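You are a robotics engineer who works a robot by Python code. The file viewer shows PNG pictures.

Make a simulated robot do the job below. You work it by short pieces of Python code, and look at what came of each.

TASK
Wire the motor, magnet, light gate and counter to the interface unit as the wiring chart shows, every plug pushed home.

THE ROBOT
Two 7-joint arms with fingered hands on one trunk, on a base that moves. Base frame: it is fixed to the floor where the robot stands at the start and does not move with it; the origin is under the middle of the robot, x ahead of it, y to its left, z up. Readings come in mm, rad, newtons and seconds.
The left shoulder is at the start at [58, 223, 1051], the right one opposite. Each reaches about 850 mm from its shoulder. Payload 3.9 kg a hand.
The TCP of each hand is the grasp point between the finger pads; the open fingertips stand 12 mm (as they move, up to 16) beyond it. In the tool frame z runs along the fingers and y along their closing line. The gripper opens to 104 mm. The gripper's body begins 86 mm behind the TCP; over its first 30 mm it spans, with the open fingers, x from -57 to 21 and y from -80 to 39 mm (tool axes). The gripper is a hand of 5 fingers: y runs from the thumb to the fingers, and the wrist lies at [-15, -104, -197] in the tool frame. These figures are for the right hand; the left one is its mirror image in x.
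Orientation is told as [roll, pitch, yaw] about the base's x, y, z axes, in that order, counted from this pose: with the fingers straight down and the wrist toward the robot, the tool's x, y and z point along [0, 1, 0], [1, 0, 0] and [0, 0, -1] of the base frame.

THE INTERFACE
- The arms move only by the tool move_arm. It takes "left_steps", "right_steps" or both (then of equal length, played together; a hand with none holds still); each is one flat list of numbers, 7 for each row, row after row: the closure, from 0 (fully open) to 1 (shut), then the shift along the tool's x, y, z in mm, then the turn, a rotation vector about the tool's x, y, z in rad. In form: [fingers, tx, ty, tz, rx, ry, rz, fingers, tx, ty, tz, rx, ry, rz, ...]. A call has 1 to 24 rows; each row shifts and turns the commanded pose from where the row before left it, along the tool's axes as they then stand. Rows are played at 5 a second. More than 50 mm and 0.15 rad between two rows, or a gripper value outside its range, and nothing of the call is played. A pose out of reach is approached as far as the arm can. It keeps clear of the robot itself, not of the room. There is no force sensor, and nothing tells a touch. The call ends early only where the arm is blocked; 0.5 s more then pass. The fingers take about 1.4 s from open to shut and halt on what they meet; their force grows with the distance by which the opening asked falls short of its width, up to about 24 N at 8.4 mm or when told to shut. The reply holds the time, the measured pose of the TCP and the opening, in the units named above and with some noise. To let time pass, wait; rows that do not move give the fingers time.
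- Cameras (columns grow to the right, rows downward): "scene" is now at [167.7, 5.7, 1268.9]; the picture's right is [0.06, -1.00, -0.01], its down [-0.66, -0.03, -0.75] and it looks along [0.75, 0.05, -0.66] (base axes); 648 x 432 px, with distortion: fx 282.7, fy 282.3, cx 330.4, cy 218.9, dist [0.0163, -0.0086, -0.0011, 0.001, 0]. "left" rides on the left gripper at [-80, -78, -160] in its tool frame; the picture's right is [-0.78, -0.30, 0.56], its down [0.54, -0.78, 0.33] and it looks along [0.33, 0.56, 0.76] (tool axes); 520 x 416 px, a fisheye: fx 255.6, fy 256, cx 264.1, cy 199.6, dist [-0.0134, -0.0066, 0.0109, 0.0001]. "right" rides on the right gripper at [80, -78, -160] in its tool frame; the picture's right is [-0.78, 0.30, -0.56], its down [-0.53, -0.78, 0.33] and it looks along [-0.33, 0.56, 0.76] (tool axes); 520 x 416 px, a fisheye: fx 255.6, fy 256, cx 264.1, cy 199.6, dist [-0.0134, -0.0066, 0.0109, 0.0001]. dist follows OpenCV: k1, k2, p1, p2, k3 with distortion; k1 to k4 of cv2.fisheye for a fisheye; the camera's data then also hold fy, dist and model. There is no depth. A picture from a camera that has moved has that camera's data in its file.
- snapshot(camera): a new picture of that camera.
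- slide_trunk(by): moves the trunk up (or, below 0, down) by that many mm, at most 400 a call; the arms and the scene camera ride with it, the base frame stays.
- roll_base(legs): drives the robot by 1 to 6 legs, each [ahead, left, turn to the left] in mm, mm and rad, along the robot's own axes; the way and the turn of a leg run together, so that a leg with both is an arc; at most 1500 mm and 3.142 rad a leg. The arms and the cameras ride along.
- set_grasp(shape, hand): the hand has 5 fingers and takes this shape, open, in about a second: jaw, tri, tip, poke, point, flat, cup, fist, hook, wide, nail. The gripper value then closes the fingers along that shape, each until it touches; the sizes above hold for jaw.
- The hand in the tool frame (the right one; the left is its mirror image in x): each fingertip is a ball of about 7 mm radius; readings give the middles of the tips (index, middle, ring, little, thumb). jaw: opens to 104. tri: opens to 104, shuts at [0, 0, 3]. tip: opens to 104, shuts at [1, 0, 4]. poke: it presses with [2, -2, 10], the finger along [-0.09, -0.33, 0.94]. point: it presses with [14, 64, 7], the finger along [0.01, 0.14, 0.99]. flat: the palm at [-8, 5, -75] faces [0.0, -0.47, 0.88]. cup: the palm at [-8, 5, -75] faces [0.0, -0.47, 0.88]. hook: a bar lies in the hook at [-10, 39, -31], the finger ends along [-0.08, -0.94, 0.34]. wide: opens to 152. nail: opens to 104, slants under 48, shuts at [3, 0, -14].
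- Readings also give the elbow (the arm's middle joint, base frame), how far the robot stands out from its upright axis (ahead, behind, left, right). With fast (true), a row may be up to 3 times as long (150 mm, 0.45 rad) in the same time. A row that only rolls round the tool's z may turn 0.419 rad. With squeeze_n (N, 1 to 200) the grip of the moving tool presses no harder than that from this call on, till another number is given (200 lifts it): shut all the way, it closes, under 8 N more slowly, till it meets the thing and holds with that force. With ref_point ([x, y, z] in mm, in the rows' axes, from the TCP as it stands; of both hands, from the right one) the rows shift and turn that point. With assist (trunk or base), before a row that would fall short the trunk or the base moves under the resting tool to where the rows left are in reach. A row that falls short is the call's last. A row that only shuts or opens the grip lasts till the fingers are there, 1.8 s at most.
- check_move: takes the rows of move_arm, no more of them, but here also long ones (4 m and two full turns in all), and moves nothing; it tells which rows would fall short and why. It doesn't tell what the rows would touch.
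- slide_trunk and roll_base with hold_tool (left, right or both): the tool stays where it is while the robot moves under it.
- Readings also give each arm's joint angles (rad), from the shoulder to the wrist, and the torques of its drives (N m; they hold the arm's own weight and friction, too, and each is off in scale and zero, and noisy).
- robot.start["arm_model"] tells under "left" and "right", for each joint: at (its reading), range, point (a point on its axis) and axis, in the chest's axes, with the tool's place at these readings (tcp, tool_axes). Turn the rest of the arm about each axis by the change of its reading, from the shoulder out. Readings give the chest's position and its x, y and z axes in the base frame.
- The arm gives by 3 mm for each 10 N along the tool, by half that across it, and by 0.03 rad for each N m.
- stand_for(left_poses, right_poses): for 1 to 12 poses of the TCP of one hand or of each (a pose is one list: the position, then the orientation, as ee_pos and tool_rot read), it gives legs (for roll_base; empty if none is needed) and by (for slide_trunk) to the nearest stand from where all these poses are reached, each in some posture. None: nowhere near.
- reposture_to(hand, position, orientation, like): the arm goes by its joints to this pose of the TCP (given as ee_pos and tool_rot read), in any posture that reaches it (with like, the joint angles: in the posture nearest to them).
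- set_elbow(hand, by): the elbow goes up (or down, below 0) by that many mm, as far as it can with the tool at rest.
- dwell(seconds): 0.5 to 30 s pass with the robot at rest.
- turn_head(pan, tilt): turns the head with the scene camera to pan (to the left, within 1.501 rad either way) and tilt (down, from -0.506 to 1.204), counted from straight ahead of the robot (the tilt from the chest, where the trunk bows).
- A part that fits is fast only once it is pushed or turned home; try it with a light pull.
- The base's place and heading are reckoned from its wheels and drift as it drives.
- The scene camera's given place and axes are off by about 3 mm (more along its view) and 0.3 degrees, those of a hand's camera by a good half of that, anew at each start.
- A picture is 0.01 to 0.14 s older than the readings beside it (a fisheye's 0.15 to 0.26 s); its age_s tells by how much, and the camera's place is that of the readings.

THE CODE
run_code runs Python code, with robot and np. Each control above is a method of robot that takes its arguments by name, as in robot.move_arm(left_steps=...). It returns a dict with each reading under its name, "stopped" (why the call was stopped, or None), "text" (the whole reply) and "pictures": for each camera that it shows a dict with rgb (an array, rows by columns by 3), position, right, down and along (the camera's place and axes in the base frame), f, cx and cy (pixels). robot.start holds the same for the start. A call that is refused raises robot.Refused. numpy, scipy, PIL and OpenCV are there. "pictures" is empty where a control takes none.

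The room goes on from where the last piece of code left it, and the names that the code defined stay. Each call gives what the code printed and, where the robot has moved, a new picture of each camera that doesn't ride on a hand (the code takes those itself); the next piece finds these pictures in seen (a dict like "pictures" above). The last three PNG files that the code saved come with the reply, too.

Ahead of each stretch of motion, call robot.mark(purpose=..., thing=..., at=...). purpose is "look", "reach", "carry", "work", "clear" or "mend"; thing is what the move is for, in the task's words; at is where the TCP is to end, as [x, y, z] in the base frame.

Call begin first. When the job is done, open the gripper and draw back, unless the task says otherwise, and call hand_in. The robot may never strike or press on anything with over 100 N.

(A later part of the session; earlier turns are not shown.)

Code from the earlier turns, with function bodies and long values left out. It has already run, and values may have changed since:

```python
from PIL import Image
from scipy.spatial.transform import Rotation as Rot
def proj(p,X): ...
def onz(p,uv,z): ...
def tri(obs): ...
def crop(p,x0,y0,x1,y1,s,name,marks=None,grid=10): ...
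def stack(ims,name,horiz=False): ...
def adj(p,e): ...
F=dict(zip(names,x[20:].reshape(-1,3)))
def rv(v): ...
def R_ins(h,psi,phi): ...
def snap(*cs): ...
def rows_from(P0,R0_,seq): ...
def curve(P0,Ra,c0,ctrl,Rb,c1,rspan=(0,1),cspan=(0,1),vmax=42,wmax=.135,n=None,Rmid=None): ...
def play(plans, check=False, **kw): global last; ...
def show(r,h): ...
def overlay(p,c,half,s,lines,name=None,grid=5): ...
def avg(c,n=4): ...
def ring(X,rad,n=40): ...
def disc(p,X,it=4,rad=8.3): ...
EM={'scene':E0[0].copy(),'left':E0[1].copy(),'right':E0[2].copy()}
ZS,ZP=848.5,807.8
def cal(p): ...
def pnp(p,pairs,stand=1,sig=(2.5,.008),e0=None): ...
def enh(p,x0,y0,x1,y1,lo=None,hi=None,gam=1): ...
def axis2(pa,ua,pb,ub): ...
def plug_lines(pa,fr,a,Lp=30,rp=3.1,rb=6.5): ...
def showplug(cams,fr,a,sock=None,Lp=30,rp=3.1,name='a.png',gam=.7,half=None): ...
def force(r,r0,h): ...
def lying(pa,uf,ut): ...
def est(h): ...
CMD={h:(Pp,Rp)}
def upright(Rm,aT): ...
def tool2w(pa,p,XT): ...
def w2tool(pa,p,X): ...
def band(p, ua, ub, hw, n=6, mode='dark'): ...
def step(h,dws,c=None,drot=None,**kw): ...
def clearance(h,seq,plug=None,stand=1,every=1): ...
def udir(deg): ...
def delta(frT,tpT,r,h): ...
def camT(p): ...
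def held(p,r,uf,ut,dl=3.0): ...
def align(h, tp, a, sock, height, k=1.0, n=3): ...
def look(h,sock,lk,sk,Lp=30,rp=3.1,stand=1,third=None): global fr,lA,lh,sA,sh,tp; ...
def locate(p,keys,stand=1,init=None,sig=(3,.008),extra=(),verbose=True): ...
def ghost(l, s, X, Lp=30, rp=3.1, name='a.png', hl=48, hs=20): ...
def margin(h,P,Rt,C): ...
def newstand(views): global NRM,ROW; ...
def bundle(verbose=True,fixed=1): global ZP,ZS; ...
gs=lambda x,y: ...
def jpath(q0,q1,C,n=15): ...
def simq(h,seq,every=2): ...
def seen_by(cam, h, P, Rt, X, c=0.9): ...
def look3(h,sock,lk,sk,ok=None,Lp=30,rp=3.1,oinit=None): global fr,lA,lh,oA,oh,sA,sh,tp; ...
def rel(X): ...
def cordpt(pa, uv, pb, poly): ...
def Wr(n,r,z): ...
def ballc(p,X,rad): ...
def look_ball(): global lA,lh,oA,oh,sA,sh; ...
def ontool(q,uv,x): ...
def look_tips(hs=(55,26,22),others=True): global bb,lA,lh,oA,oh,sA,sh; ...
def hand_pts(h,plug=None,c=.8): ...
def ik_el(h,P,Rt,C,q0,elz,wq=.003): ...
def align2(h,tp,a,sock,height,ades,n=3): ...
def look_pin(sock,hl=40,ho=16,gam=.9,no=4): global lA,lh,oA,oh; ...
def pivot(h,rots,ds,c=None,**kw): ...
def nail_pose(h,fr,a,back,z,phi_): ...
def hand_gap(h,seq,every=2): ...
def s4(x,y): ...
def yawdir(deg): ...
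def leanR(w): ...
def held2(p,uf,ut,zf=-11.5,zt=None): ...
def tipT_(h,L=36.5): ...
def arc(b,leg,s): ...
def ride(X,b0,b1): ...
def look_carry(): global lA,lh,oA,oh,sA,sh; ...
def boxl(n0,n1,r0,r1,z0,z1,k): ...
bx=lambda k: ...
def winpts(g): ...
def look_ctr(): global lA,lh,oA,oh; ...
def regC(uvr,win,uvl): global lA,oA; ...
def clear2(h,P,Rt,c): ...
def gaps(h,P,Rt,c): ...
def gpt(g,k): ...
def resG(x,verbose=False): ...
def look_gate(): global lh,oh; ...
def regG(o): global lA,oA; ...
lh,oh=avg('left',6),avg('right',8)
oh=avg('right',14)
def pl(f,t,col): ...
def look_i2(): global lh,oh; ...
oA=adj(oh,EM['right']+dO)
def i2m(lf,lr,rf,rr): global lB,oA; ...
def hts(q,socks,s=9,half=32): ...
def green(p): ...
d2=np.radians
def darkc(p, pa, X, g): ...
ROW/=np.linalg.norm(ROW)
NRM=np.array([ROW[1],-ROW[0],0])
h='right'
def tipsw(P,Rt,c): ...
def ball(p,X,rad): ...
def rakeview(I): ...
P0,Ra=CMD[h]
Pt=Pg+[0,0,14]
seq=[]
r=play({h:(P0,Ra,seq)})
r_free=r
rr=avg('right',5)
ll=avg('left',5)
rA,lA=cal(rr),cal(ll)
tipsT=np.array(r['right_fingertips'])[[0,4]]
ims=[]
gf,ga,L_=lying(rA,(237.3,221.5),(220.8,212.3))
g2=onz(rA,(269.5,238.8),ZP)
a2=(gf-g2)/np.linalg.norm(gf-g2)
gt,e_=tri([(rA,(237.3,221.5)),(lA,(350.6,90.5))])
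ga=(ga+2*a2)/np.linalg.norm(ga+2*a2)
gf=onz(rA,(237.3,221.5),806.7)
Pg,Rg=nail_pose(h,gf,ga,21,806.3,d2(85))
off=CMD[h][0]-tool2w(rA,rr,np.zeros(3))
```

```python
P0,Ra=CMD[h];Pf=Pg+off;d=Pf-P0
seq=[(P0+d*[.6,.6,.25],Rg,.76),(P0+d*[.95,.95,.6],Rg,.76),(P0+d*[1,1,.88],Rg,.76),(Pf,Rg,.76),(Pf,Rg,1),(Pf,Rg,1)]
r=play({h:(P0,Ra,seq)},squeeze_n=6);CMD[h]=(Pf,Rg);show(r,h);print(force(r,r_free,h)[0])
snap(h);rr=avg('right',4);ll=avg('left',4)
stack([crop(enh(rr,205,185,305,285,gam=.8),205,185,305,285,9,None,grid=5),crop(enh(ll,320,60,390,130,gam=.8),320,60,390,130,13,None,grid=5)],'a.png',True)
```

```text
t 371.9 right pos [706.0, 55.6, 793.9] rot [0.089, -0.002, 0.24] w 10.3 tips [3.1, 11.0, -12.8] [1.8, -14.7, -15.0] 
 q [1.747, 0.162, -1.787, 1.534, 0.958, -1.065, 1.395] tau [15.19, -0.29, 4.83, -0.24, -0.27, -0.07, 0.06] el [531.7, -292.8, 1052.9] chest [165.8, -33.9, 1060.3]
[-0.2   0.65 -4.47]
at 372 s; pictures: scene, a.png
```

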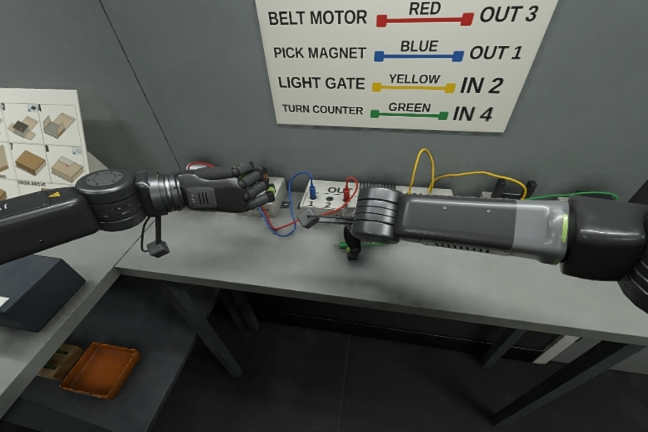

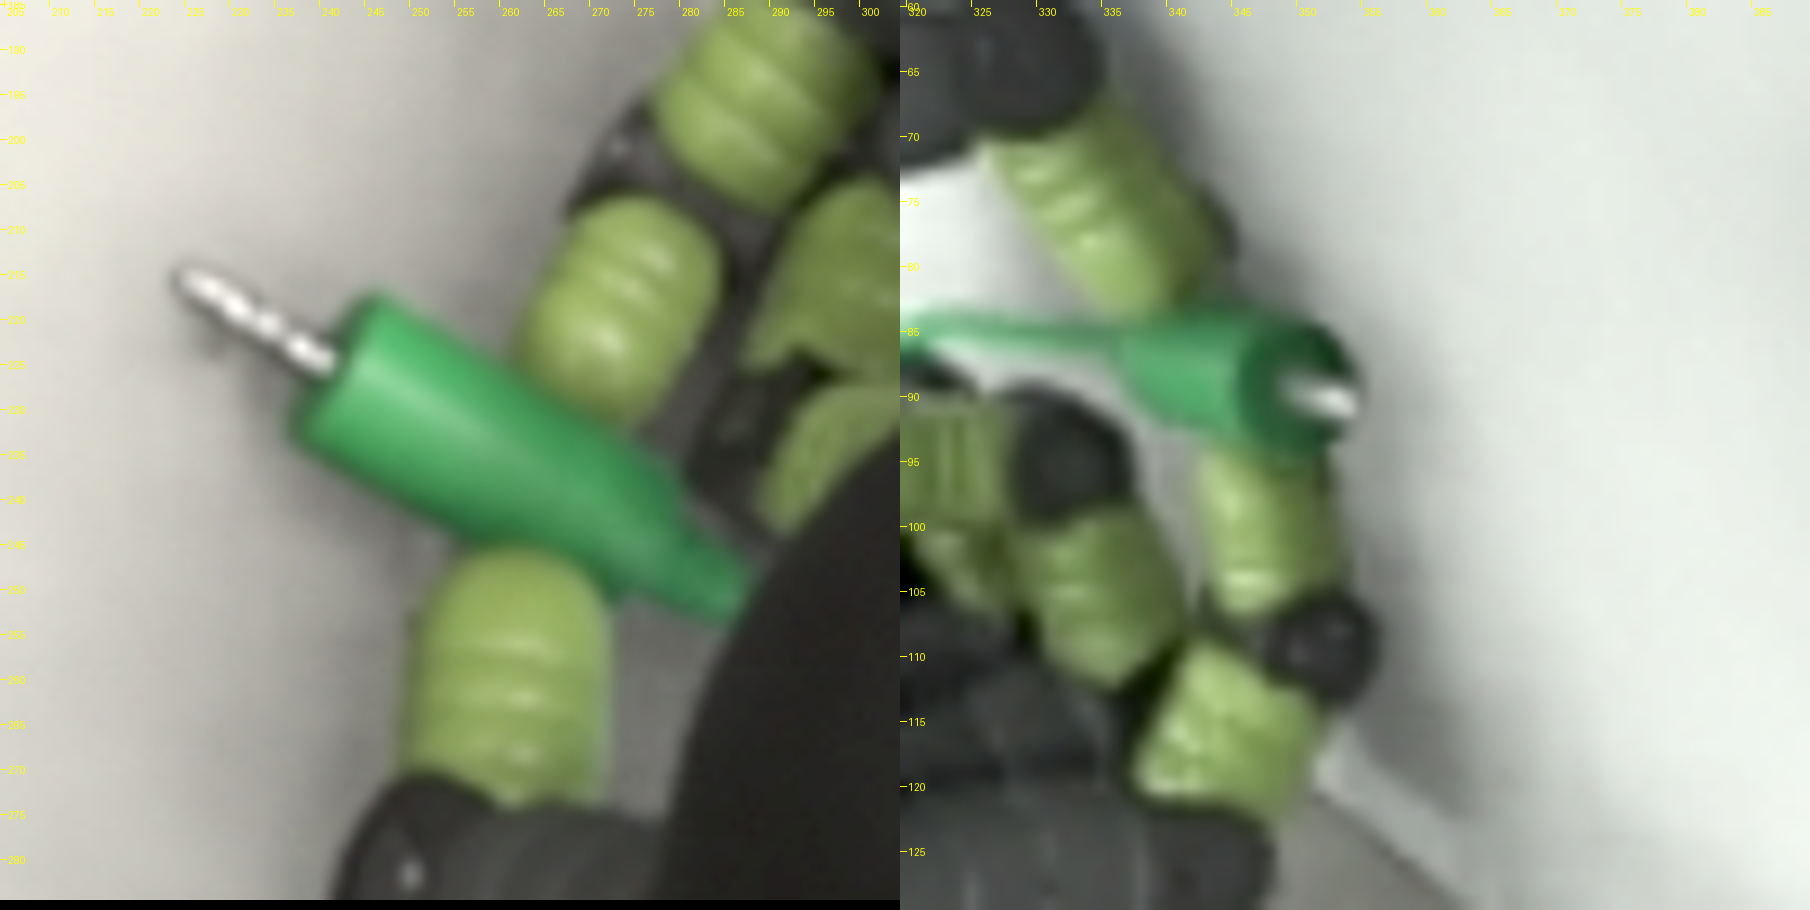

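```python
frT,tpT=held2(rr,(241.3,225.3),(223.8,215.3),zf=-12.2,zt=-11.2);print(frT,tpT);Lp=14
sock=F['i4'];P0,Ra=CMD[h]
Ri=R_ins(h,d2(5),d2(75))
lift=[(P0+[0,0,6],Ra,1),(P0+[0,0,14],Ra,1),(P0+[0,-2,22],Ra,1)]
Pm_=Wr(-92,-125,884)
seq=curve(lift[-1][0],Ra,1,[lift[-1][0]+[0,-25,35],Pm_+[-5,40,-8],Pm_],Ri,1,rspan=(0,1),vmax=30,wmax=.125)
print(len(seq));print(play({h:(P0,Ra,lift+seq)},check=True));print(hand_gap(h,seq));simq(h,seq,4)
clearance(h,seq,plug=tpT,every=2)
for P,Rt,c in seq[::2]:
    print('tip',rel(P+Rt@tpT).round(0),'rear',rel(P+Rt@(frT-(tpT-frT)/14*42)).round(0),'dist to corner',np.linalg.norm(P+Rt@(frT-(tpT-frT)/14*42)-Wr(-29,-177,855)).round(0))
```

```text
[ 23.04  -2.38 -12.2 ] [ 37.19  -2.5  -11.2 ]
18
every row is in reach
right fingertips at the last pose, as now bent (base frame): [[705.0, -80.0, 884.0], [676.0, -97.0, 905.0], [673.0, -101.0, 922.0], [670.0, -102.0, 934.0], [705.0, -106.0, 886.0]]
[80, 108, 127, 137, 153, 175, 194, 214, 224]
0 [ 1.79  0.18 -1.78  1.56  0.98 -1.08  1.35] 0.0 [ 531. -293. 1068.]
4 [ 1.89  0.24 -1.89  1.76  0.72 -1.06  1.23] 0.0 [ 525. -314. 1098.]
8 [ 1.96  0.36 -2.02  1.95  0.39 -1.    1.08] 0.0 [ 513. -352. 1116.]
12 [ 1.99  0.52 -2.16  2.06 -0.02 -0.86  0.92] 0.0 [ 491. -403. 1120.]
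16 [ 1.98  0.69 -2.24  2.07 -0.46 -0.65  0.81] 0.0 [ 463. -452. 1107.]
17 [ 1.98  0.71 -2.24  2.07 -0.51 -0.62  0.8 ] 0.0 [ 461. -456. 1105.]
0 [705.  50. 815.] 1.0 [(11.6, 'pipI', 'iface'), (13.8, 'pipM', 'iface'), (14.3, 'pipR', 'iface')]
2 [706.  37. 828.] 1.0 [(22.9, 'pipM', 'iface'), (25.9, 'pipR', 'iface'), (26.8, 'ipT', 'table')]
4 [707.  22. 839.] 1.0 [(34.5, 'ipT', 'table'), (35.9, 'pin', 'table'), (36.9, 'pipM', 'iface')]
6 [709.   4. 850.] 1.0 [(39.6, 'pin', 'table'), (42.0, 'ipT', 'table'), (48.4, 'dipI', 'iface')]
8 [711. -15. 859.] 1.0 [(42.3, 'pin', 'table'), (49.2, 'ipT', 'table'), (56.8, 'dipI', 'iface')]
10 [713. -35. 868.] 1.0 [(44.2, 'pin', 'table'), (56.1, 'ipT', 'table'), (63.2, 'tipT', 'table')]
12 [715. -55. 875.] 1.0 [(45.6, 'pin', 'table'), (62.6, 'ipT', 'table'), (68.6, 'tipT', 'table')]
14 [718. -73. 880.] 1.0 [(46.4, 'pin', 'table'), (65.2, 'cam', 'table'), (68.6, 'ipT', 'table')]
16 [719. -87. 884.] 1.0 [(46.9, 'pin', 'table'), (47.5, 'cam', 'table'), (70.1, 'ipT', 'iface')]
17 [720. -89. 884.] 1.0 [(44.2, 'cam', 'table'), (47.0, 'pin', 'table'), (69.7, 'ipT', 'iface')]
tip [-109.   49.  829.] rear [-96.  -6. 829.] dist to corner 185.0
tip [-115.   36.  835.] rear [-95. -16. 844.] dist to corner 175.0
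tip [-120.   19.  840.] rear [-95. -29. 858.] dist to corner 162.0
tip [-123.   -3.  844.] rear [-96. -44. 871.] dist to corner 149.0
tip [-125.  -28.  846.] rear [-96. -61. 882.] dist to corner 136.0
tip [-124.  -54.  848.] rear [-97. -79. 891.] dist to corner 125.0
tip [-122.  -80.  850.] rear [-98. -96. 898.] dist to corner 115.0
tip [-118. -105.  850.] rear [-100. -113.  904.] dist to corner 107.0
tip [-113. -125.  851.] rear [-101. -125.  906.] dist to corner 103.0
at 372 s; pictures: scene
```

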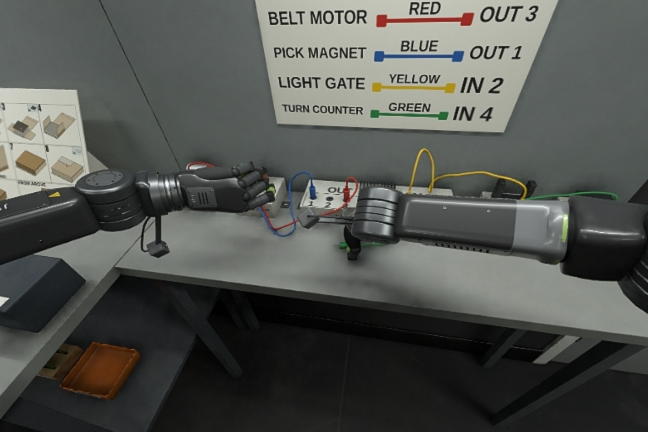

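```python
robot.mark(purpose='carry',thing='green plug to IN 4',at=[float(x) for x in sock+[15,0,40]])
r=play({h:(P0,Ra,lift)},squeeze_n=6);CMD[h]=lift[-1][:2];show(r,h)
if 6.5<r['right_grip_width']<13:
    r=play({h:(*CMD[h],seq)},squeeze_n=6);CMD[h]=seq[-1][:2];show(r,h)
snap(h);rr=avg('right',4);ll=avg('left',4);sc=avg('scene',4)
stack([Image.fromarray(rr['rgb']).resize((936,749),Image.BICUBIC),crop(enh(ll,230,40,370,170,gam=.8),230,40,370,170,6,None,grid=10)],'a.png',True)
stack([crop(enh(rr,205,185,305,285,gam=.8),205,185,305,285,8,None,grid=5),crop(enh(sc,360,130,560,260,gam=.8),360,130,560,260,5.5,None,grid=10)],'b.png',True)
```

```text
t 373.1 right pos [705.0, 50.2, 813.3] rot [0.087, 0.0, 0.24] w 8.9 tips [3.0, 11.1, -14.6] [3.2, -14.1, -14.7] 
 q [1.775, 0.176, -1.761, 1.553, 0.995, -1.094, 1.372] tau [17.07, 0.28, 6.39, -0.86, -0.56, 0.13, 0.03] el [532.2, -295.8, 1062.6] chest [166.2, -33.8, 1060.2]
t 377.1 right pos [719.8, -89.5, 884.2] rot [-1.311, -0.005, 1.659] w 8.3 tips [3.2, 10.1, -13.7] [1.9, -13.8, -14.9] 
 q [1.951, 0.723, -2.211, 2.075, -0.494, -0.621, 0.77] tau [14.31, -0.67, 6.41, -0.38, -0.59, -0.9, 0.2] el [457.9, -462.4, 1098.7] chest [165.6, -35.7, 1060.4]
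at 377 s; pictures: scene, a.png, b.png
```

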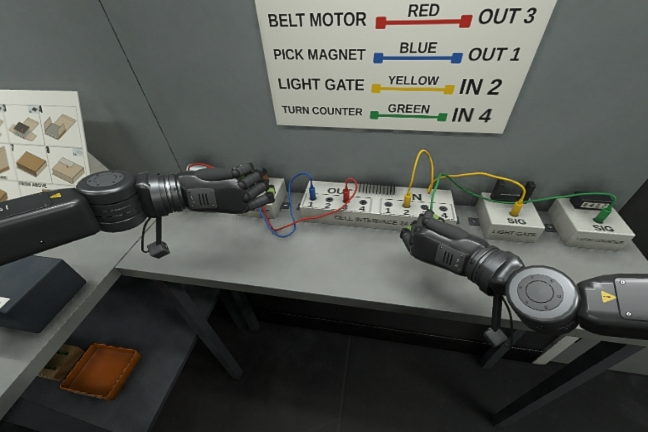

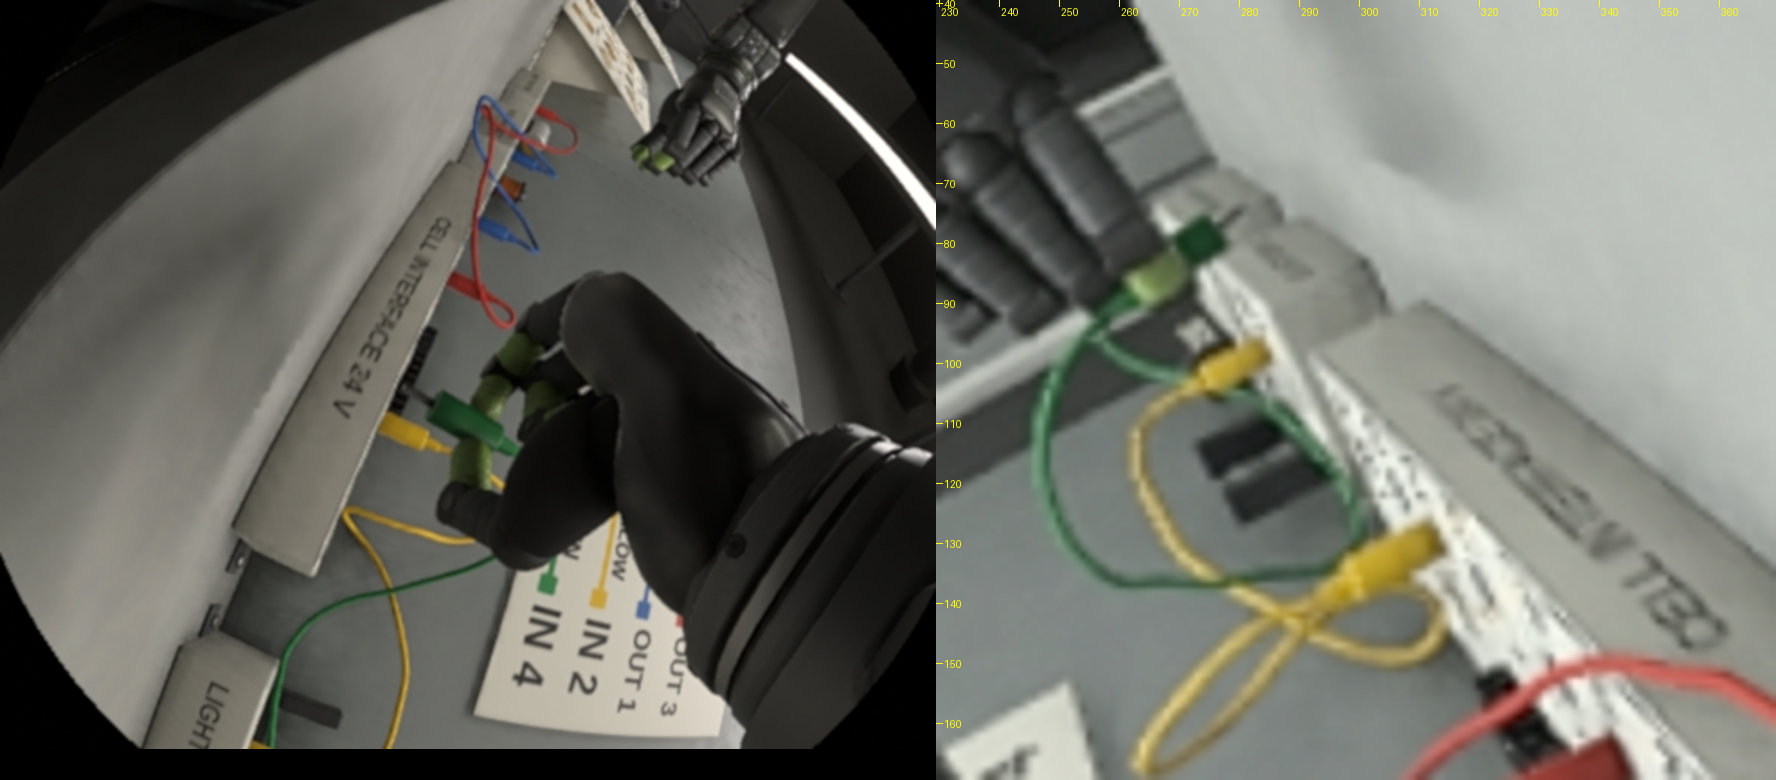

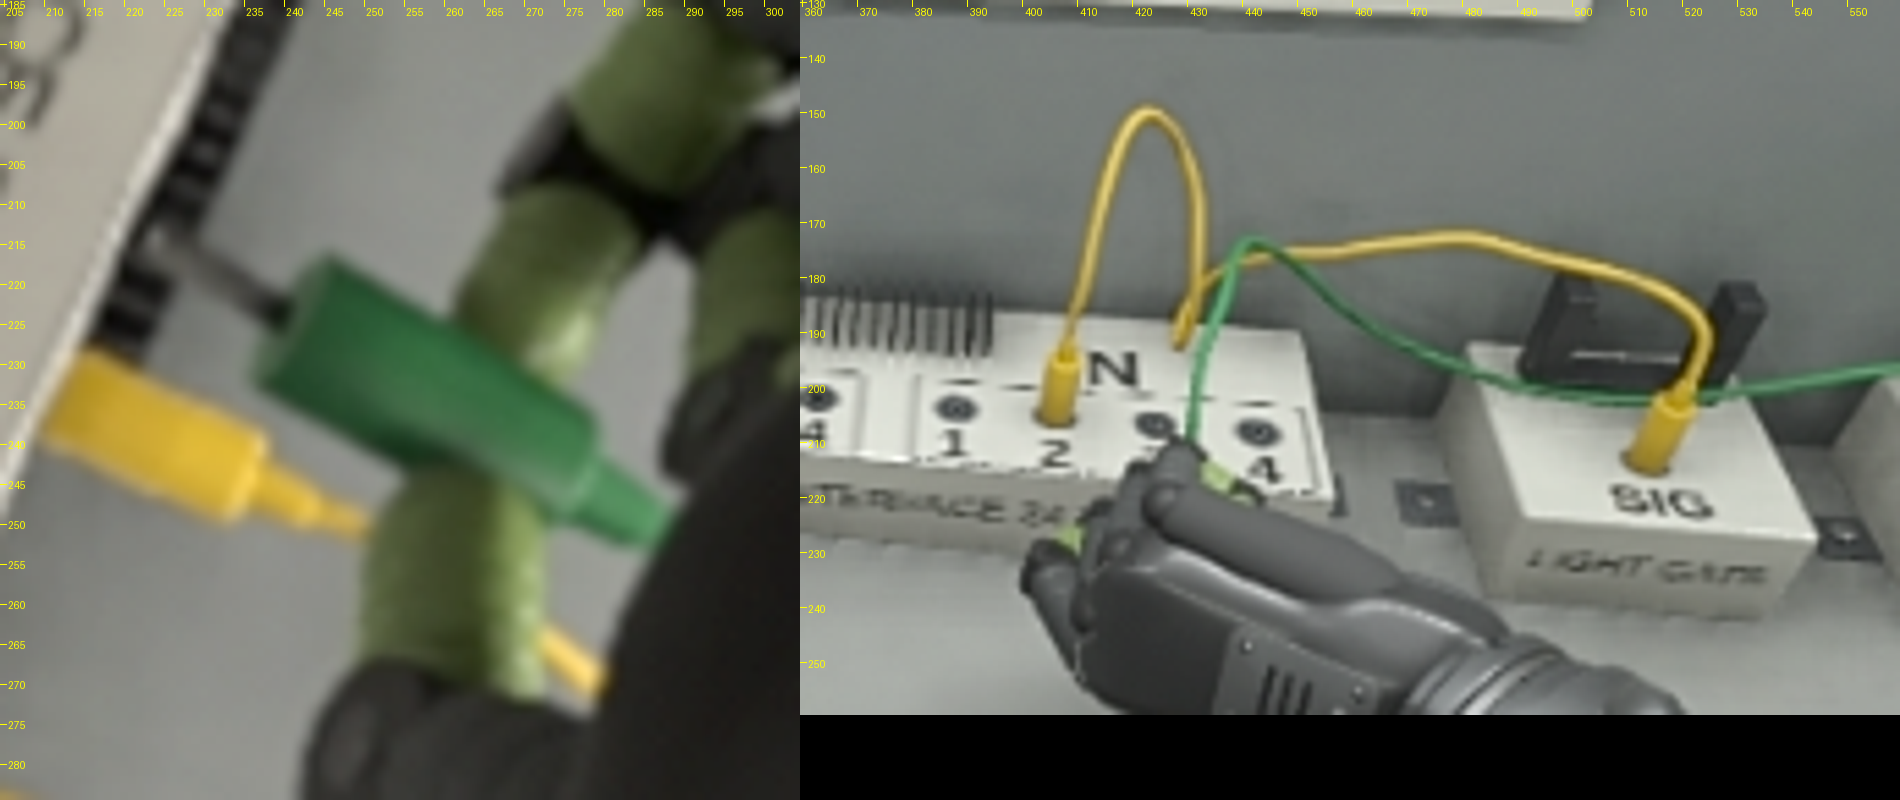

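```python
rA,lA,sA=cal(rr),cal(ll),cal(sc)
fr,e1=tri([(rA,(239.5,224.3)),(lA,(276.3,77.8))]);tp,e2=tri([(rA,(222,213.5)),(lA,(281.3,74))]);rear,e3=tri([(rA,(275.5,243)),(lA,(264,86))])
print(rel(fr),e1,rel(tp),e2,rel(rear),e3);a=(tp-rear)/np.linalg.norm(tp-rear);print(a,[w2tool(rA,rr,x) for x in (tp,fr,rear)])
c,ar=disc(sA,F['i4']);print(c,proj(sA,F['i4']),proj(sA,F['i1']),disc(sA,F['i1']))
```

```text
[-110.95 -129.    863.86] [array([1. , 0.6]), array([ 0.4, -0.2])] [-113.35 -128.71  851.32] [array([2.9, 1.9]), array([ 1.1, -0.6])] [-107.96 -129.07  891.51] [array([-0.9, -0.4]), array([-0.4,  0.1])]
[-0.13  0.   -0.99] [array([ 36.72,  -2.59, -12.16]), array([ 23.99,  -2.88, -13.07]), array([ -3.5 ,  -2.9 , -17.28])]
[442.82 208.28] [[442.58 207.93]] [[387.77 203.77]] (array([387.98, 203.87]), np.float64(1.1015679936539204))
at 377 s; pictures: none, as the robot has not moved
```

```python
frT=np.array([23.8,-2.6,-13.2]);tpT=np.array([37.8,-2.5,-11.4])
P0,Ra=CMD[h];Ri2=R_ins(h,d2(5),d2(77));Ph=sock+[-1,0,13]-Ri2@tpT
seqR=curve(P0,Ra,1,[P0+[10,-15,22],Ph+[-35,0,8],Ph],Ri2,1,n=9)
PL0,RL0=CMD['left'];RL1=R_ins('left',d2(-15),d2(78));PL1=Wr(-15,0,948)
seqL=curve(PL0,RL0,.74,[PL0+[10,-90,5],PL1+[-40,20,5],PL1],RL1,.74,n=9)
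clearance(h,seqR,plug=tpT);clearance('left',seqL,every=2)
print(play({h:(P0,Ra,seqR),'left':(PL0,RL0,seqL)},check=True))
def gap2(A,B): return min((round(float(np.linalg.norm(A[0]+A[1]@np.array(x,float)-B[0]-B[1]@np.array(y,float))-r1-r2)),n,m) for n,x,r1 in hand_pts('right',None,1) for m,y,r2 in hand_pts('left',None,.74))
print([gap2(A,B) for A,B in zip(seqR,seqL)])
camL=PL1+RL1@[-80,-78,-160];print(rel(camL))
for dz in (0,-10,-22):
    print(dz,[seen_by(camL,h,Ph+[0,0,dz],Ri2,sock+[0,0,z],1) for z in (0,8,16)])
print([np.abs(rows_from(PL0,RL0,seqL)[:,1:4]).max(),np.linalg.norm(rows_from(PL0,RL0,seqL)[:,1:4],axis=1)])
```

```text
0 [724. -93. 889.] 1.0 [(44.8, 'cam', 'table'), (51.5, 'pin', 'table'), (69.2, 'ipT', 'iface')]
1 [ 736. -101.  896.] 1.0 [(41.8, 'cam', 'table'), (58.3, 'pin', 'table'), (63.5, 'ipT', 'iface')]
2 [ 752. -108.  899.] 1.0 [(37.4, 'cam', 'table'), (46.1, 'pin', 'iface'), (56.0, 'ipT', 'iface')]
3 [ 767. -114.  901.] 1.0 [(32.9, 'pin', 'iface'), (34.2, 'cam', 'table'), (49.2, 'ipT', 'iface')]
4 [ 783. -119.  901.] 1.0 [(21.0, 'pin', 'iface'), (33.1, 'cam', 'table'), (44.2, 'dipI', 'plugi2')]
5 [ 800. -123.  900.] 1.0 [(15.4, 'pin', 'iface'), (31.4, 'cam', 'table'), (36.1, 'dipI', 'plugi2')]
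6 [ 816. -126.  898.] 1.0 [(13.4, 'pin', 'iface'), (28.3, 'pipI', 'plugi2'), (28.7, 'cam', 'table')]
7 [ 828. -127.  896.] 1.0 [(11.3, 'pin', 'iface'), (21.1, 'pipI', 'plugi2'), (26.1, 'cam', 'table')]
8 [ 833. -127.  895.] 1.0 [(10.2, 'pin', 'iface'), (18.7, 'pipI', 'plugi2'), (24.8, 'cam', 'table')]
0 [705. 212. 956.] 0.74 [(85.2, 'cam', 'table'), (96.9, 'ipT', 'plugmagnet'), (110.7, 'tipT', 'plugmagnet')]
2 [716. 157. 957.] 0.74 [(84.9, 'cam', 'table'), (96.0, 'ipT', 'plugo1'), (97.0, 'tipT', 'plugo1')]
4 [736. 104. 955.] 0.74 [(74.1, 'ipT', 'plugo1'), (82.5, 'cam', 'table'), (82.6, 'tipT', 'plugo1')]
6 [767.  57. 951.] 0.74 [(56.2, 'ipT', 'plugo3'), (59.2, 'tipT', 'plugo3'), (72.2, 'tipI', 'plugo3')]
8 [789.  40. 948.] 0.74 [(43.9, 'ipT', 'plugo3'), (47.7, 'tipT', 'plugo3'), (61.0, 'mcpT', 'plugo3')]
every row is in reach
left fingertips at the last pose, as now bent (base frame): [[770.0, 23.0, 949.0], [748.0, 55.0, 965.0], [744.0, 59.0, 984.0], [740.0, 61.0, 996.0], [781.0, 65.0, 949.0]]
right fingertips at the last pose, as now bent (base frame): [[817.0, -119.0, 895.0], [778.0, -135.0, 916.0], [774.0, -138.0, 934.0], [773.0, -138.0, 947.0], [818.0, -143.0, 896.0]]
[(218, 'pipI', 'pipI'), (198, 'pipI', 'pipI'), (180, 'pipI', 'pipI'), (162, 'pipI', 'pipI'), (144, 'pipI', 'pipI'), (127, 'pipI', 'pipI'), (111, 'pipI', 'dipI'), (100, 'pipI', 'dipI'), (95, 'pipI', 'dipI')]
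[-154.48  128.87  903.01]
0 [(33.2, 'pipI'), (26.6, 'pipI'), (20.0, 'pipI')]
-10 [(23.4, 'pipI'), (16.8, 'pipI'), (10.1, 'pipI')]
-22 [(11.6, 'pipI'), (5.0, 'pipI'), (-1.5, 'pipI')]
[np.float64(25.629900074326535), array([12.68, 28.17, 28.16, 28.16, 28.16, 28.15, 28.13, 19.68,  8.45])]
at 377 s; pictures: scene
```

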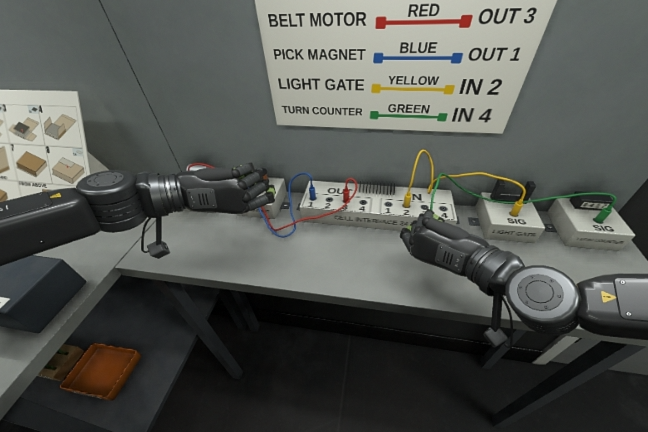

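```python
PL1=Wr(-18,-20,952);seqL=curve(PL0,RL0,.74,[PL0+[10,-90,5],PL1+[-40,20,5],PL1],RL1,.74,n=9)
robot.mark(purpose='carry',thing='green plug to IN 4',at=[float(x) for x in Ph])
r=play({h:(P0,Ra,seqR),'left':(PL0,RL0,seqL)});CMD[h]=(Ph,Ri2);CMD['left']=(PL1,RL1);show(r,h);r_free=r
def look_i4(ho=26,hl=55,ov=False):
    global lh,oh,lA,oA
    snap(h);lh,oh=avg(h,5),avg('left',10);lA,oA=cal(lh),cal(oh)
    c=proj(oA,sock+[0,0,12])[0];x0,y0=int(c[0])-ho,int(c[1])-ho
    a_=crop(enh(lh,245-hl,225-hl,245+hl,225+hl,gam=.7),245-hl,225-hl,245+hl,225+hl,900//(2*hl),None,grid=5)
    b_=crop(enh(oh,x0,y0,x0+2*ho,y0+2*ho,gam=.8),x0,y0,x0+2*ho,y0+2*ho,950//(2*ho),None,grid=2 if ho<22 else 5)
    stack([a_,b_],'a.png',True)
look_i4(32)
print(proj(oA,[F[k] for k in('i4','i3','i2','i1')]),proj(lA,[F[k] for k in('i4','i3','i2','i1')]))
stack([Image.fromarray(lh['rgb']).resize((936,749),Image.BICUBIC),Image.fromarray(oh['rgb']).resize((936,749),Image.BICUBIC)],'b.png',True)
```

```text
t 380.3 right pos [832.2, -127.5, 894.8] rot [-1.348, -0.002, 1.656] w 8.2 tips [3.2, 10.1, -13.7] [1.9, -13.8, -14.9] 
 q [1.773, 0.73, -1.95, 1.649, -0.771, -0.244, 0.958] tau [16.97, -0.71, 6.89, -1.02, -0.06, -1.02, 0.08] el [464.0, -461.5, 1059.8] chest [166.8, -35.5, 1061.3]
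[[324.66 126.35]
 [337.09 138.75]
 [352.24 154.39]
 [370.75 174.61]] [[206.43 207.58]
 [227.35 167.49]
 [244.27 136.45]
 [257.9  112.56]]
at 380 s; pictures: scene, a.png, b.png
```

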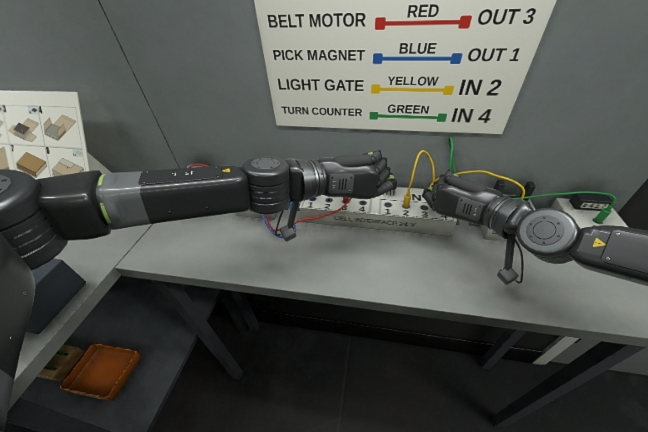

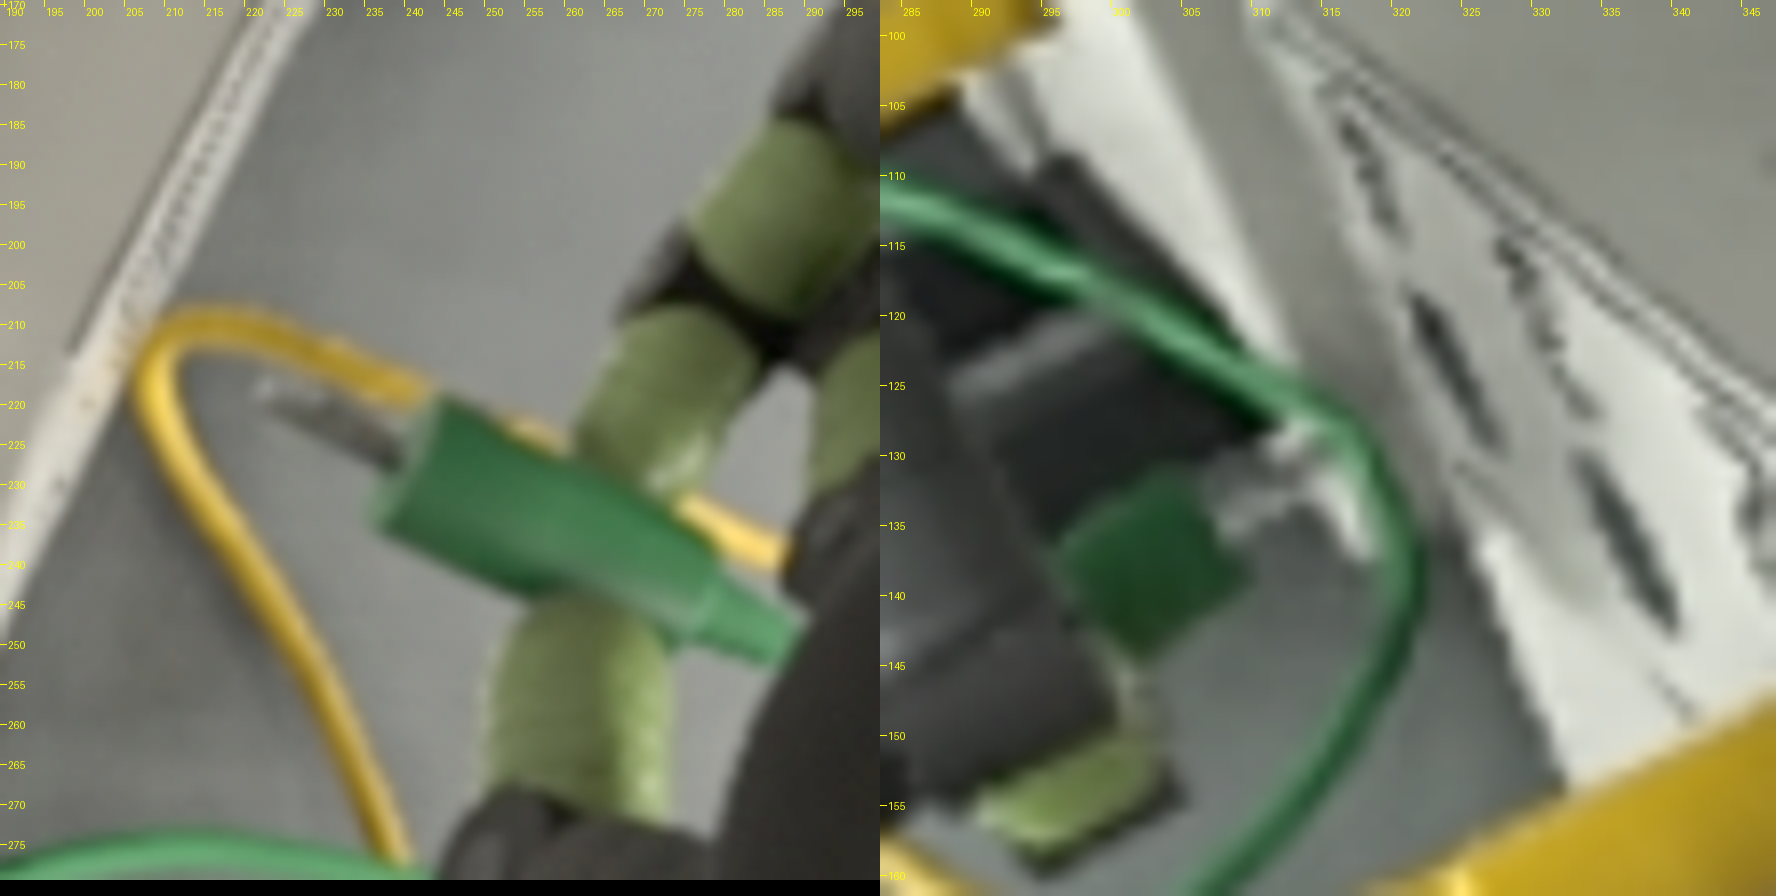

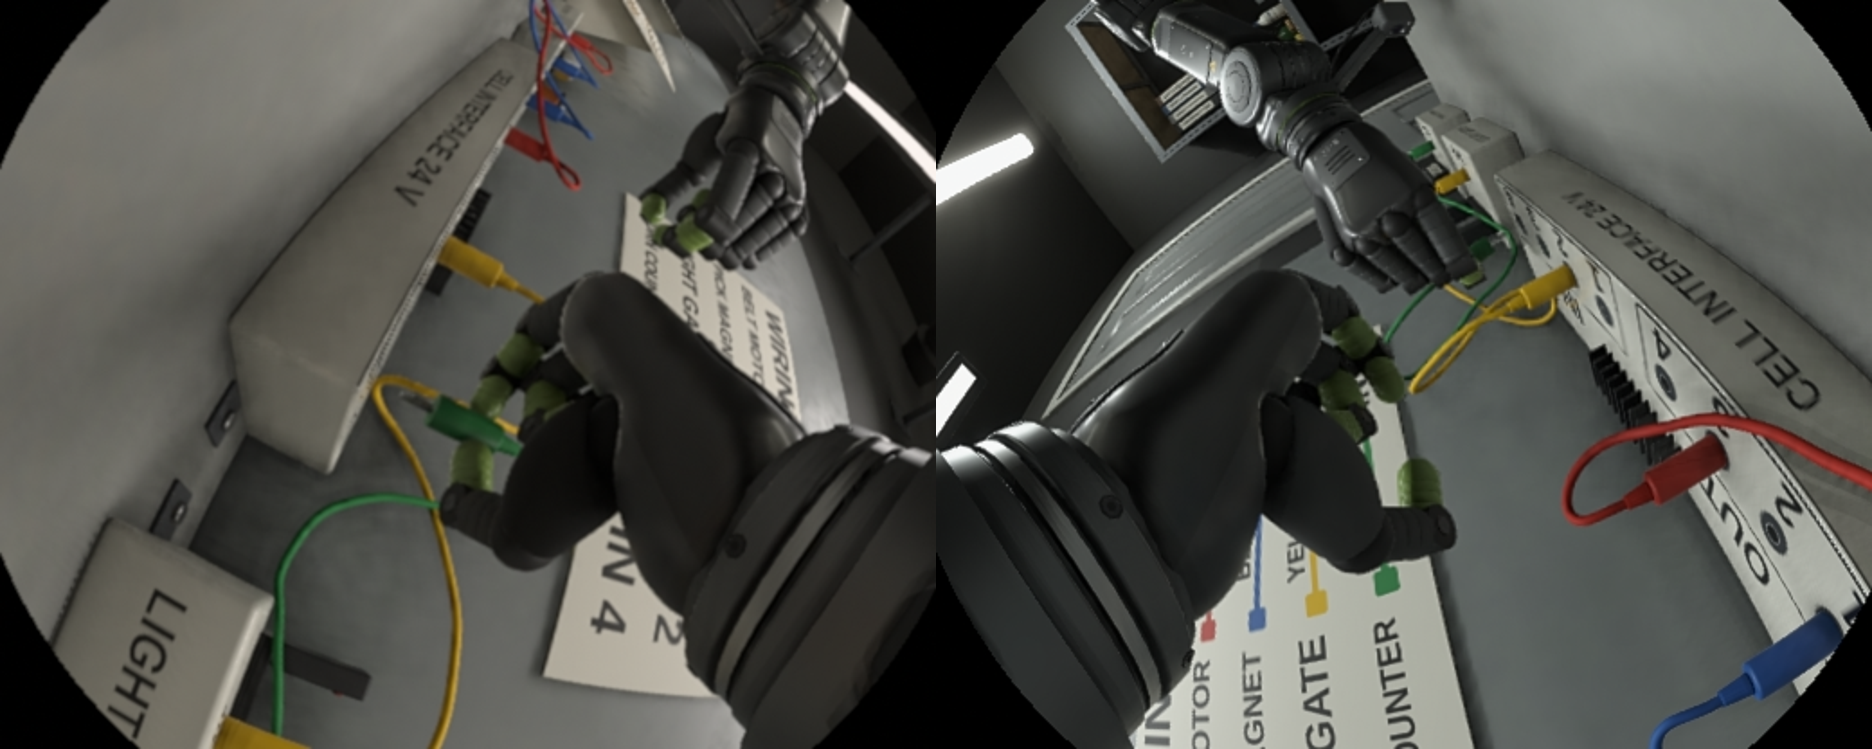

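```python
dd=np.array([-.3,-2.5])
po=[(k,darkc(oh,oA,F[k],proj(oA,F[k])[0]+dd),.3) for k in ('i4','i3','i1','o4','o2')];print([(k,c.round(1),(c-proj(oA,F[k])[0]).round(1)) for k,c,_ in po])
dO,res=pnp(oh,po);print(dO*[1,1,1,1e3,1e3,1e3],res.round(2));oA=adj(oh,EM['left']+dO)
def edge_lines(): return [(np.array([Wr(n,x,z) for x in np.linspace(-197,140,60)]),(0,255,255)) for n,z in ((-34,ZS),(-34,800.7))]
def plugring(k): return [(ring(F[k]+[0,0,z],6.1),(255,0,255)) for z in (0,30)]
stack([overlay(enh(lh,230,115,300,175,gam=.7)|{k:lA[k] for k in('position','right','down','along')},(262,145),30,15,plugring('i2')+edge_lines()),overlay(enh(oA,310,130,380,200,gam=.7),(342,160),26,17,plugring('i2')+[(ring(F[k],8.2),(0,255,0)) for k in('i3','i1')])],'a.png',True)
```

```text
[('i4', array([324.2, 123.5]), array([-0.4, -2.9])), ('i3', array([336.8, 136. ]), array([-0.3, -2.8])), ('i1', array([371.1, 172.4]), array([ 0.3, -2.2])), ('o4', array([405.3, 212.9]), array([ 0.8, -1.5])), ('o2', array([464. , 294.7]), array([ 0.2, -2.8]))]
[ -2.93  -1.66  -0.02 -15.7    9.94   4.52] [[ 0.01  0.09]
 [ 0.13  0.12]
 [ 0.01 -0.03]
 [-0.25 -0.61]
 [ 0.08  0.17]]
at 380 s; pictures: a.png
```

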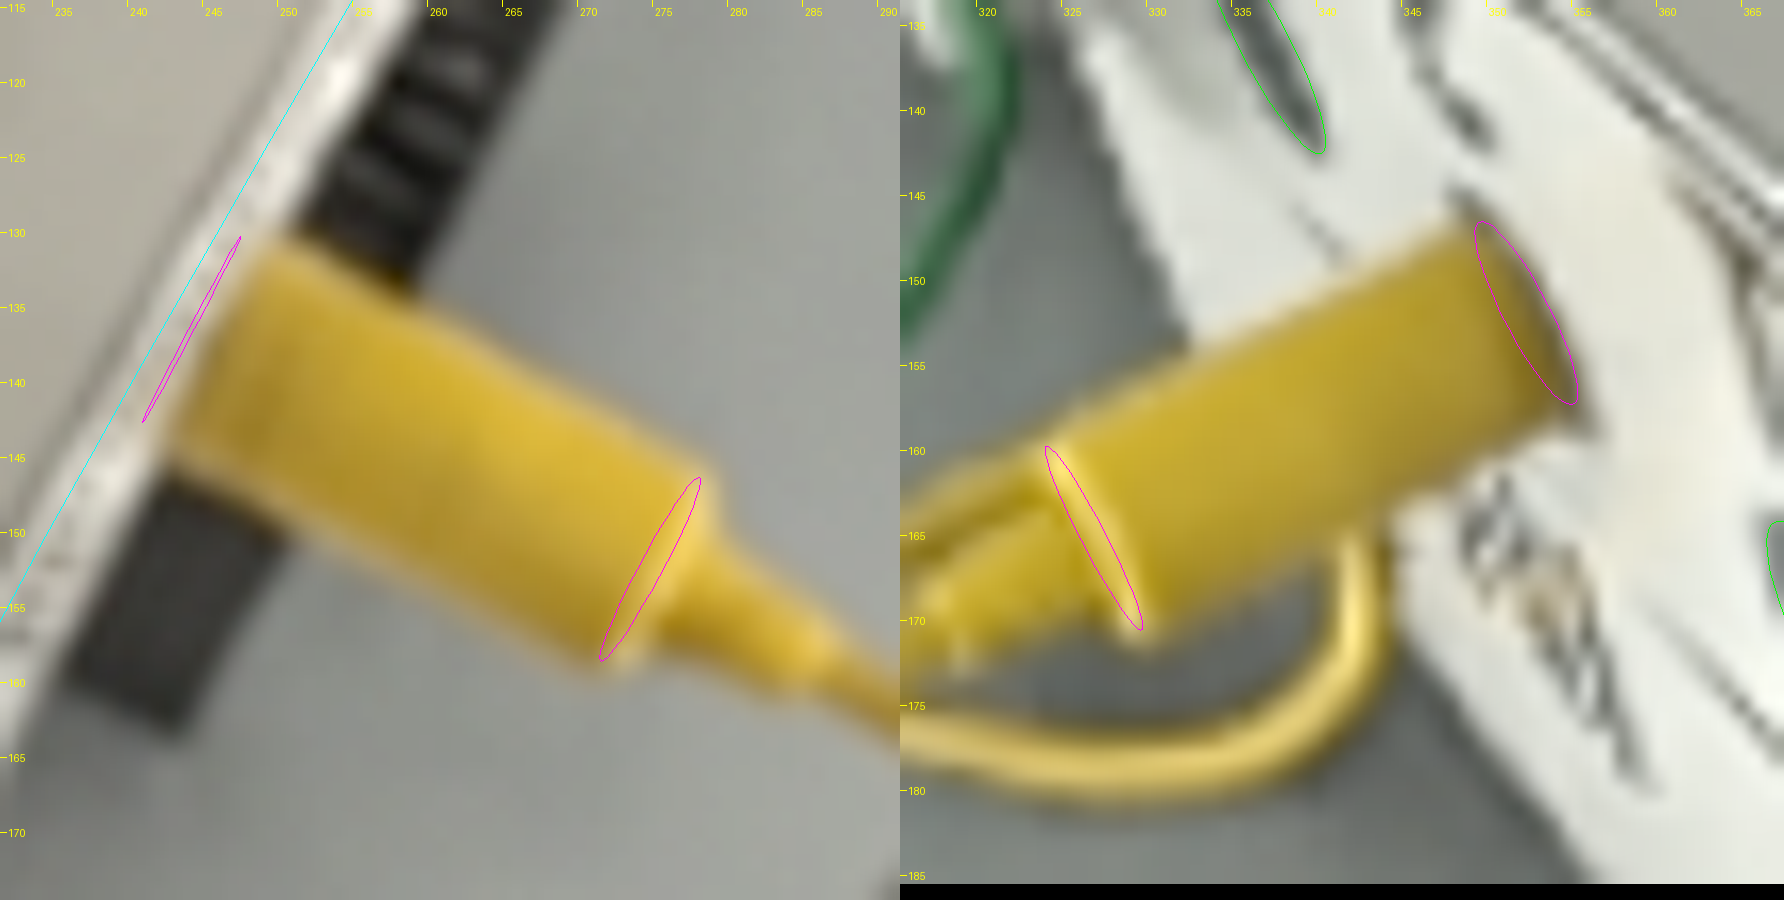

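```python
dL,res=pnp(lh,[(F['i2']+[0,0,30],(275.5,153),.5),(F['i2']+[0,0,3],(248.2,138.6),.6)],sig=(1.2,.003));print(dL*[1,1,1,1e3,1e3,1e3],res);lB=adj(lh,EM['right']+dL)
fr,e1=tri([(lB,(239.5,227)),(oA,(307.2,134.8))]);tp,e2=tri([(lB,(221.5,218)),(oA,(315,130))]);print(fr-sock,e1,tp-sock,e2)
p1,p2=axis2(lB,[(239.5,227),(276.5,243.5)],oA,[(307.2,134.8),(298.5,141)]);a=(p1-p2)/np.linalg.norm(p1-p2);print(p1-sock,p2-sock,a,'tip',p1+14*a-sock)
print([w2tool(lB,lh,x) for x in (p1+14*a,p1,p2)],'pinch',tool2w(lB,lh,np.array([2.6,-1.9,-14.3]))-sock)
showplug([lB,oA],p1,a,sock,Lp=14,rp=2,half=None)
```

```text
[-0.47 -0.34 -0.12  0.49 -0.6  -0.15] [[ 0.03 -0.02]
 [-0.14 -0.04]]
[ 3.46 -0.07 25.94] [array([0.1, 0.1]), array([ 0.1, -0. ])] [ 2.75 -0.53 12.98] [array([1.5, 1. ]), array([ 0.9, -0.4])]
[ 3.42 -0.08 25.83] [ 6.68  2.67 56.32] [-0.11 -0.09 -0.99] tip [ 1.94 -1.33 11.96]
[array([36.81, -4.2 , -8.34]), array([22.95, -3.07, -9.9 ]), array([ -7.55,  -0.56, -13.34])] pinch [ 3.6   1.07 46.63]
at 380 s; pictures: a.png
```

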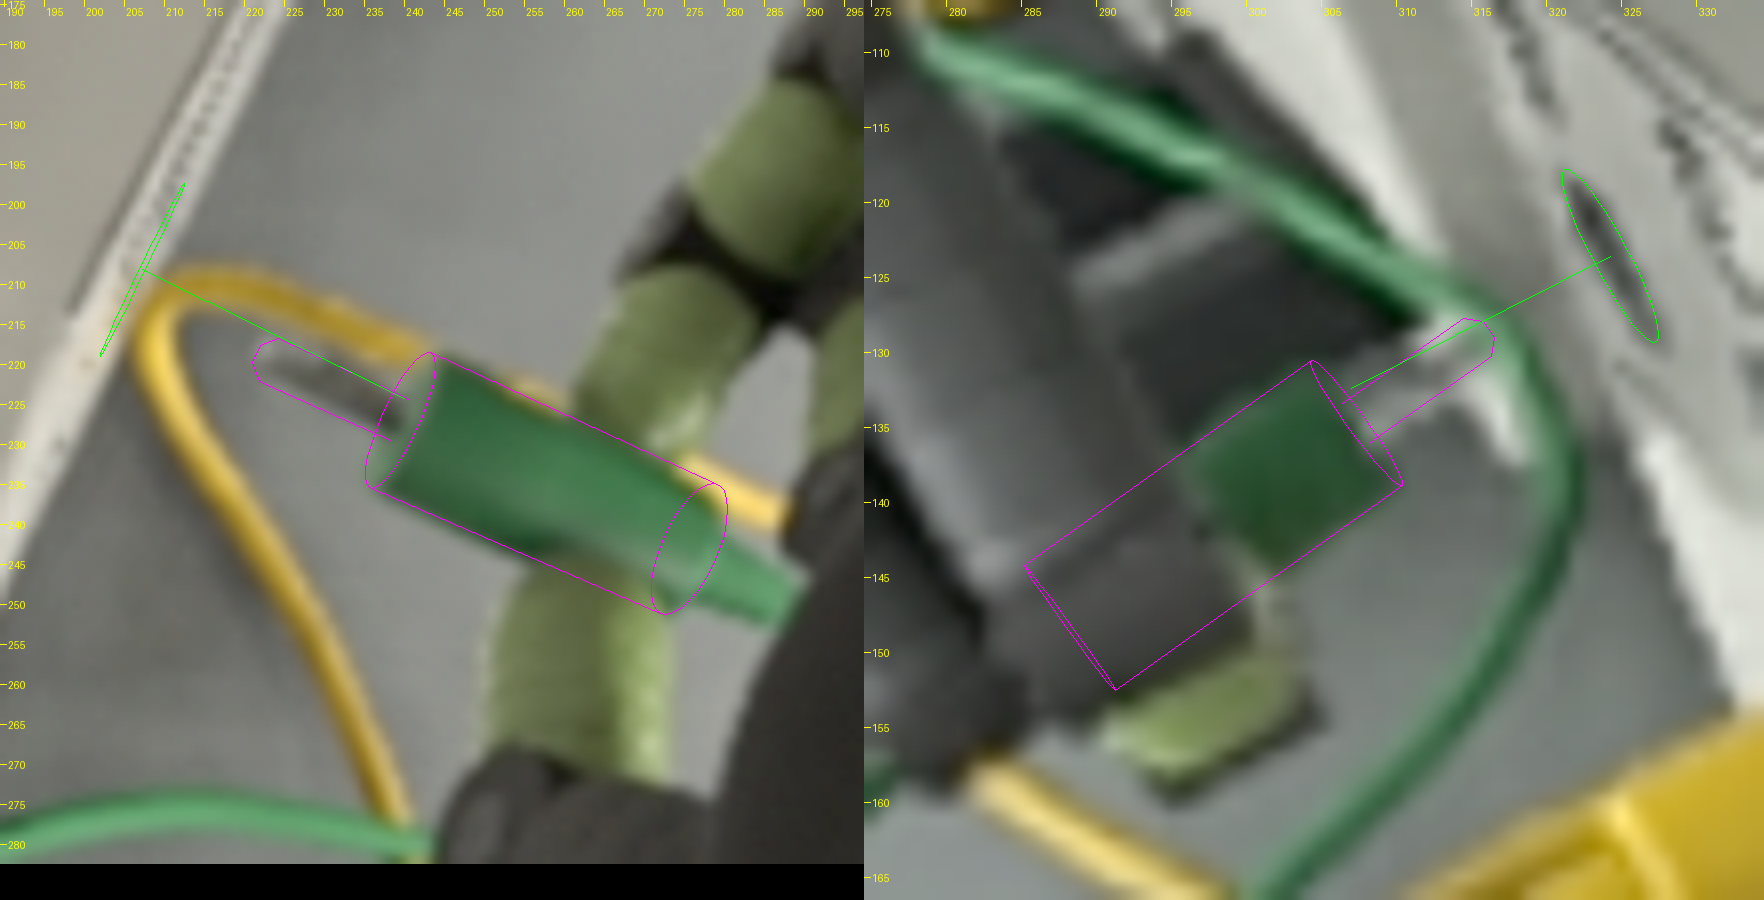

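```python
frT=np.array([23.3,-2.9,-12.]);tpT=np.array([37.2,-3.8,-10.5])
tp=sock+[2.0,-1.1,12.2];a=np.array([-.11,-.08,-.99]);a/=np.linalg.norm(a);ades=np.array([-.115,-.03,-1]);ades/=np.linalg.norm(ades)
r=align2(h,tp,a,sock,2.5,ades)
look_i4(20)
```

```text
0 [ 831. -128.  885.] 1.0 [(11.1, 'cam', 'table'), (19.7, 'pipI', 'plugi2'), (24.6, 'pipM', 'plugi2')]
1 [ 831. -128.  873.] 1 [(-1.4, 'cam', 'table'), (15.3, 'ipT', 'iface'), (17.0, 'tipT', 'iface')]
t 381.1 right pos [829.6, -127.6, 885.6] rot [-1.347, -0.048, 1.648] w 8.2 tips [3.8, 9.7, -14.5] [1.9, -13.8, -14.9] 
 q [1.689, 0.745, -1.873, 1.648, -0.829, -0.253, 0.988] tau [16.06, 0.16, 7.64, 0.35, -0.23, -1.06, 0.08] el [459.7, -463.3, 1038.5] chest [166.9, -35.7, 1061.3]
at 381 s; pictures: scene, a.png
```

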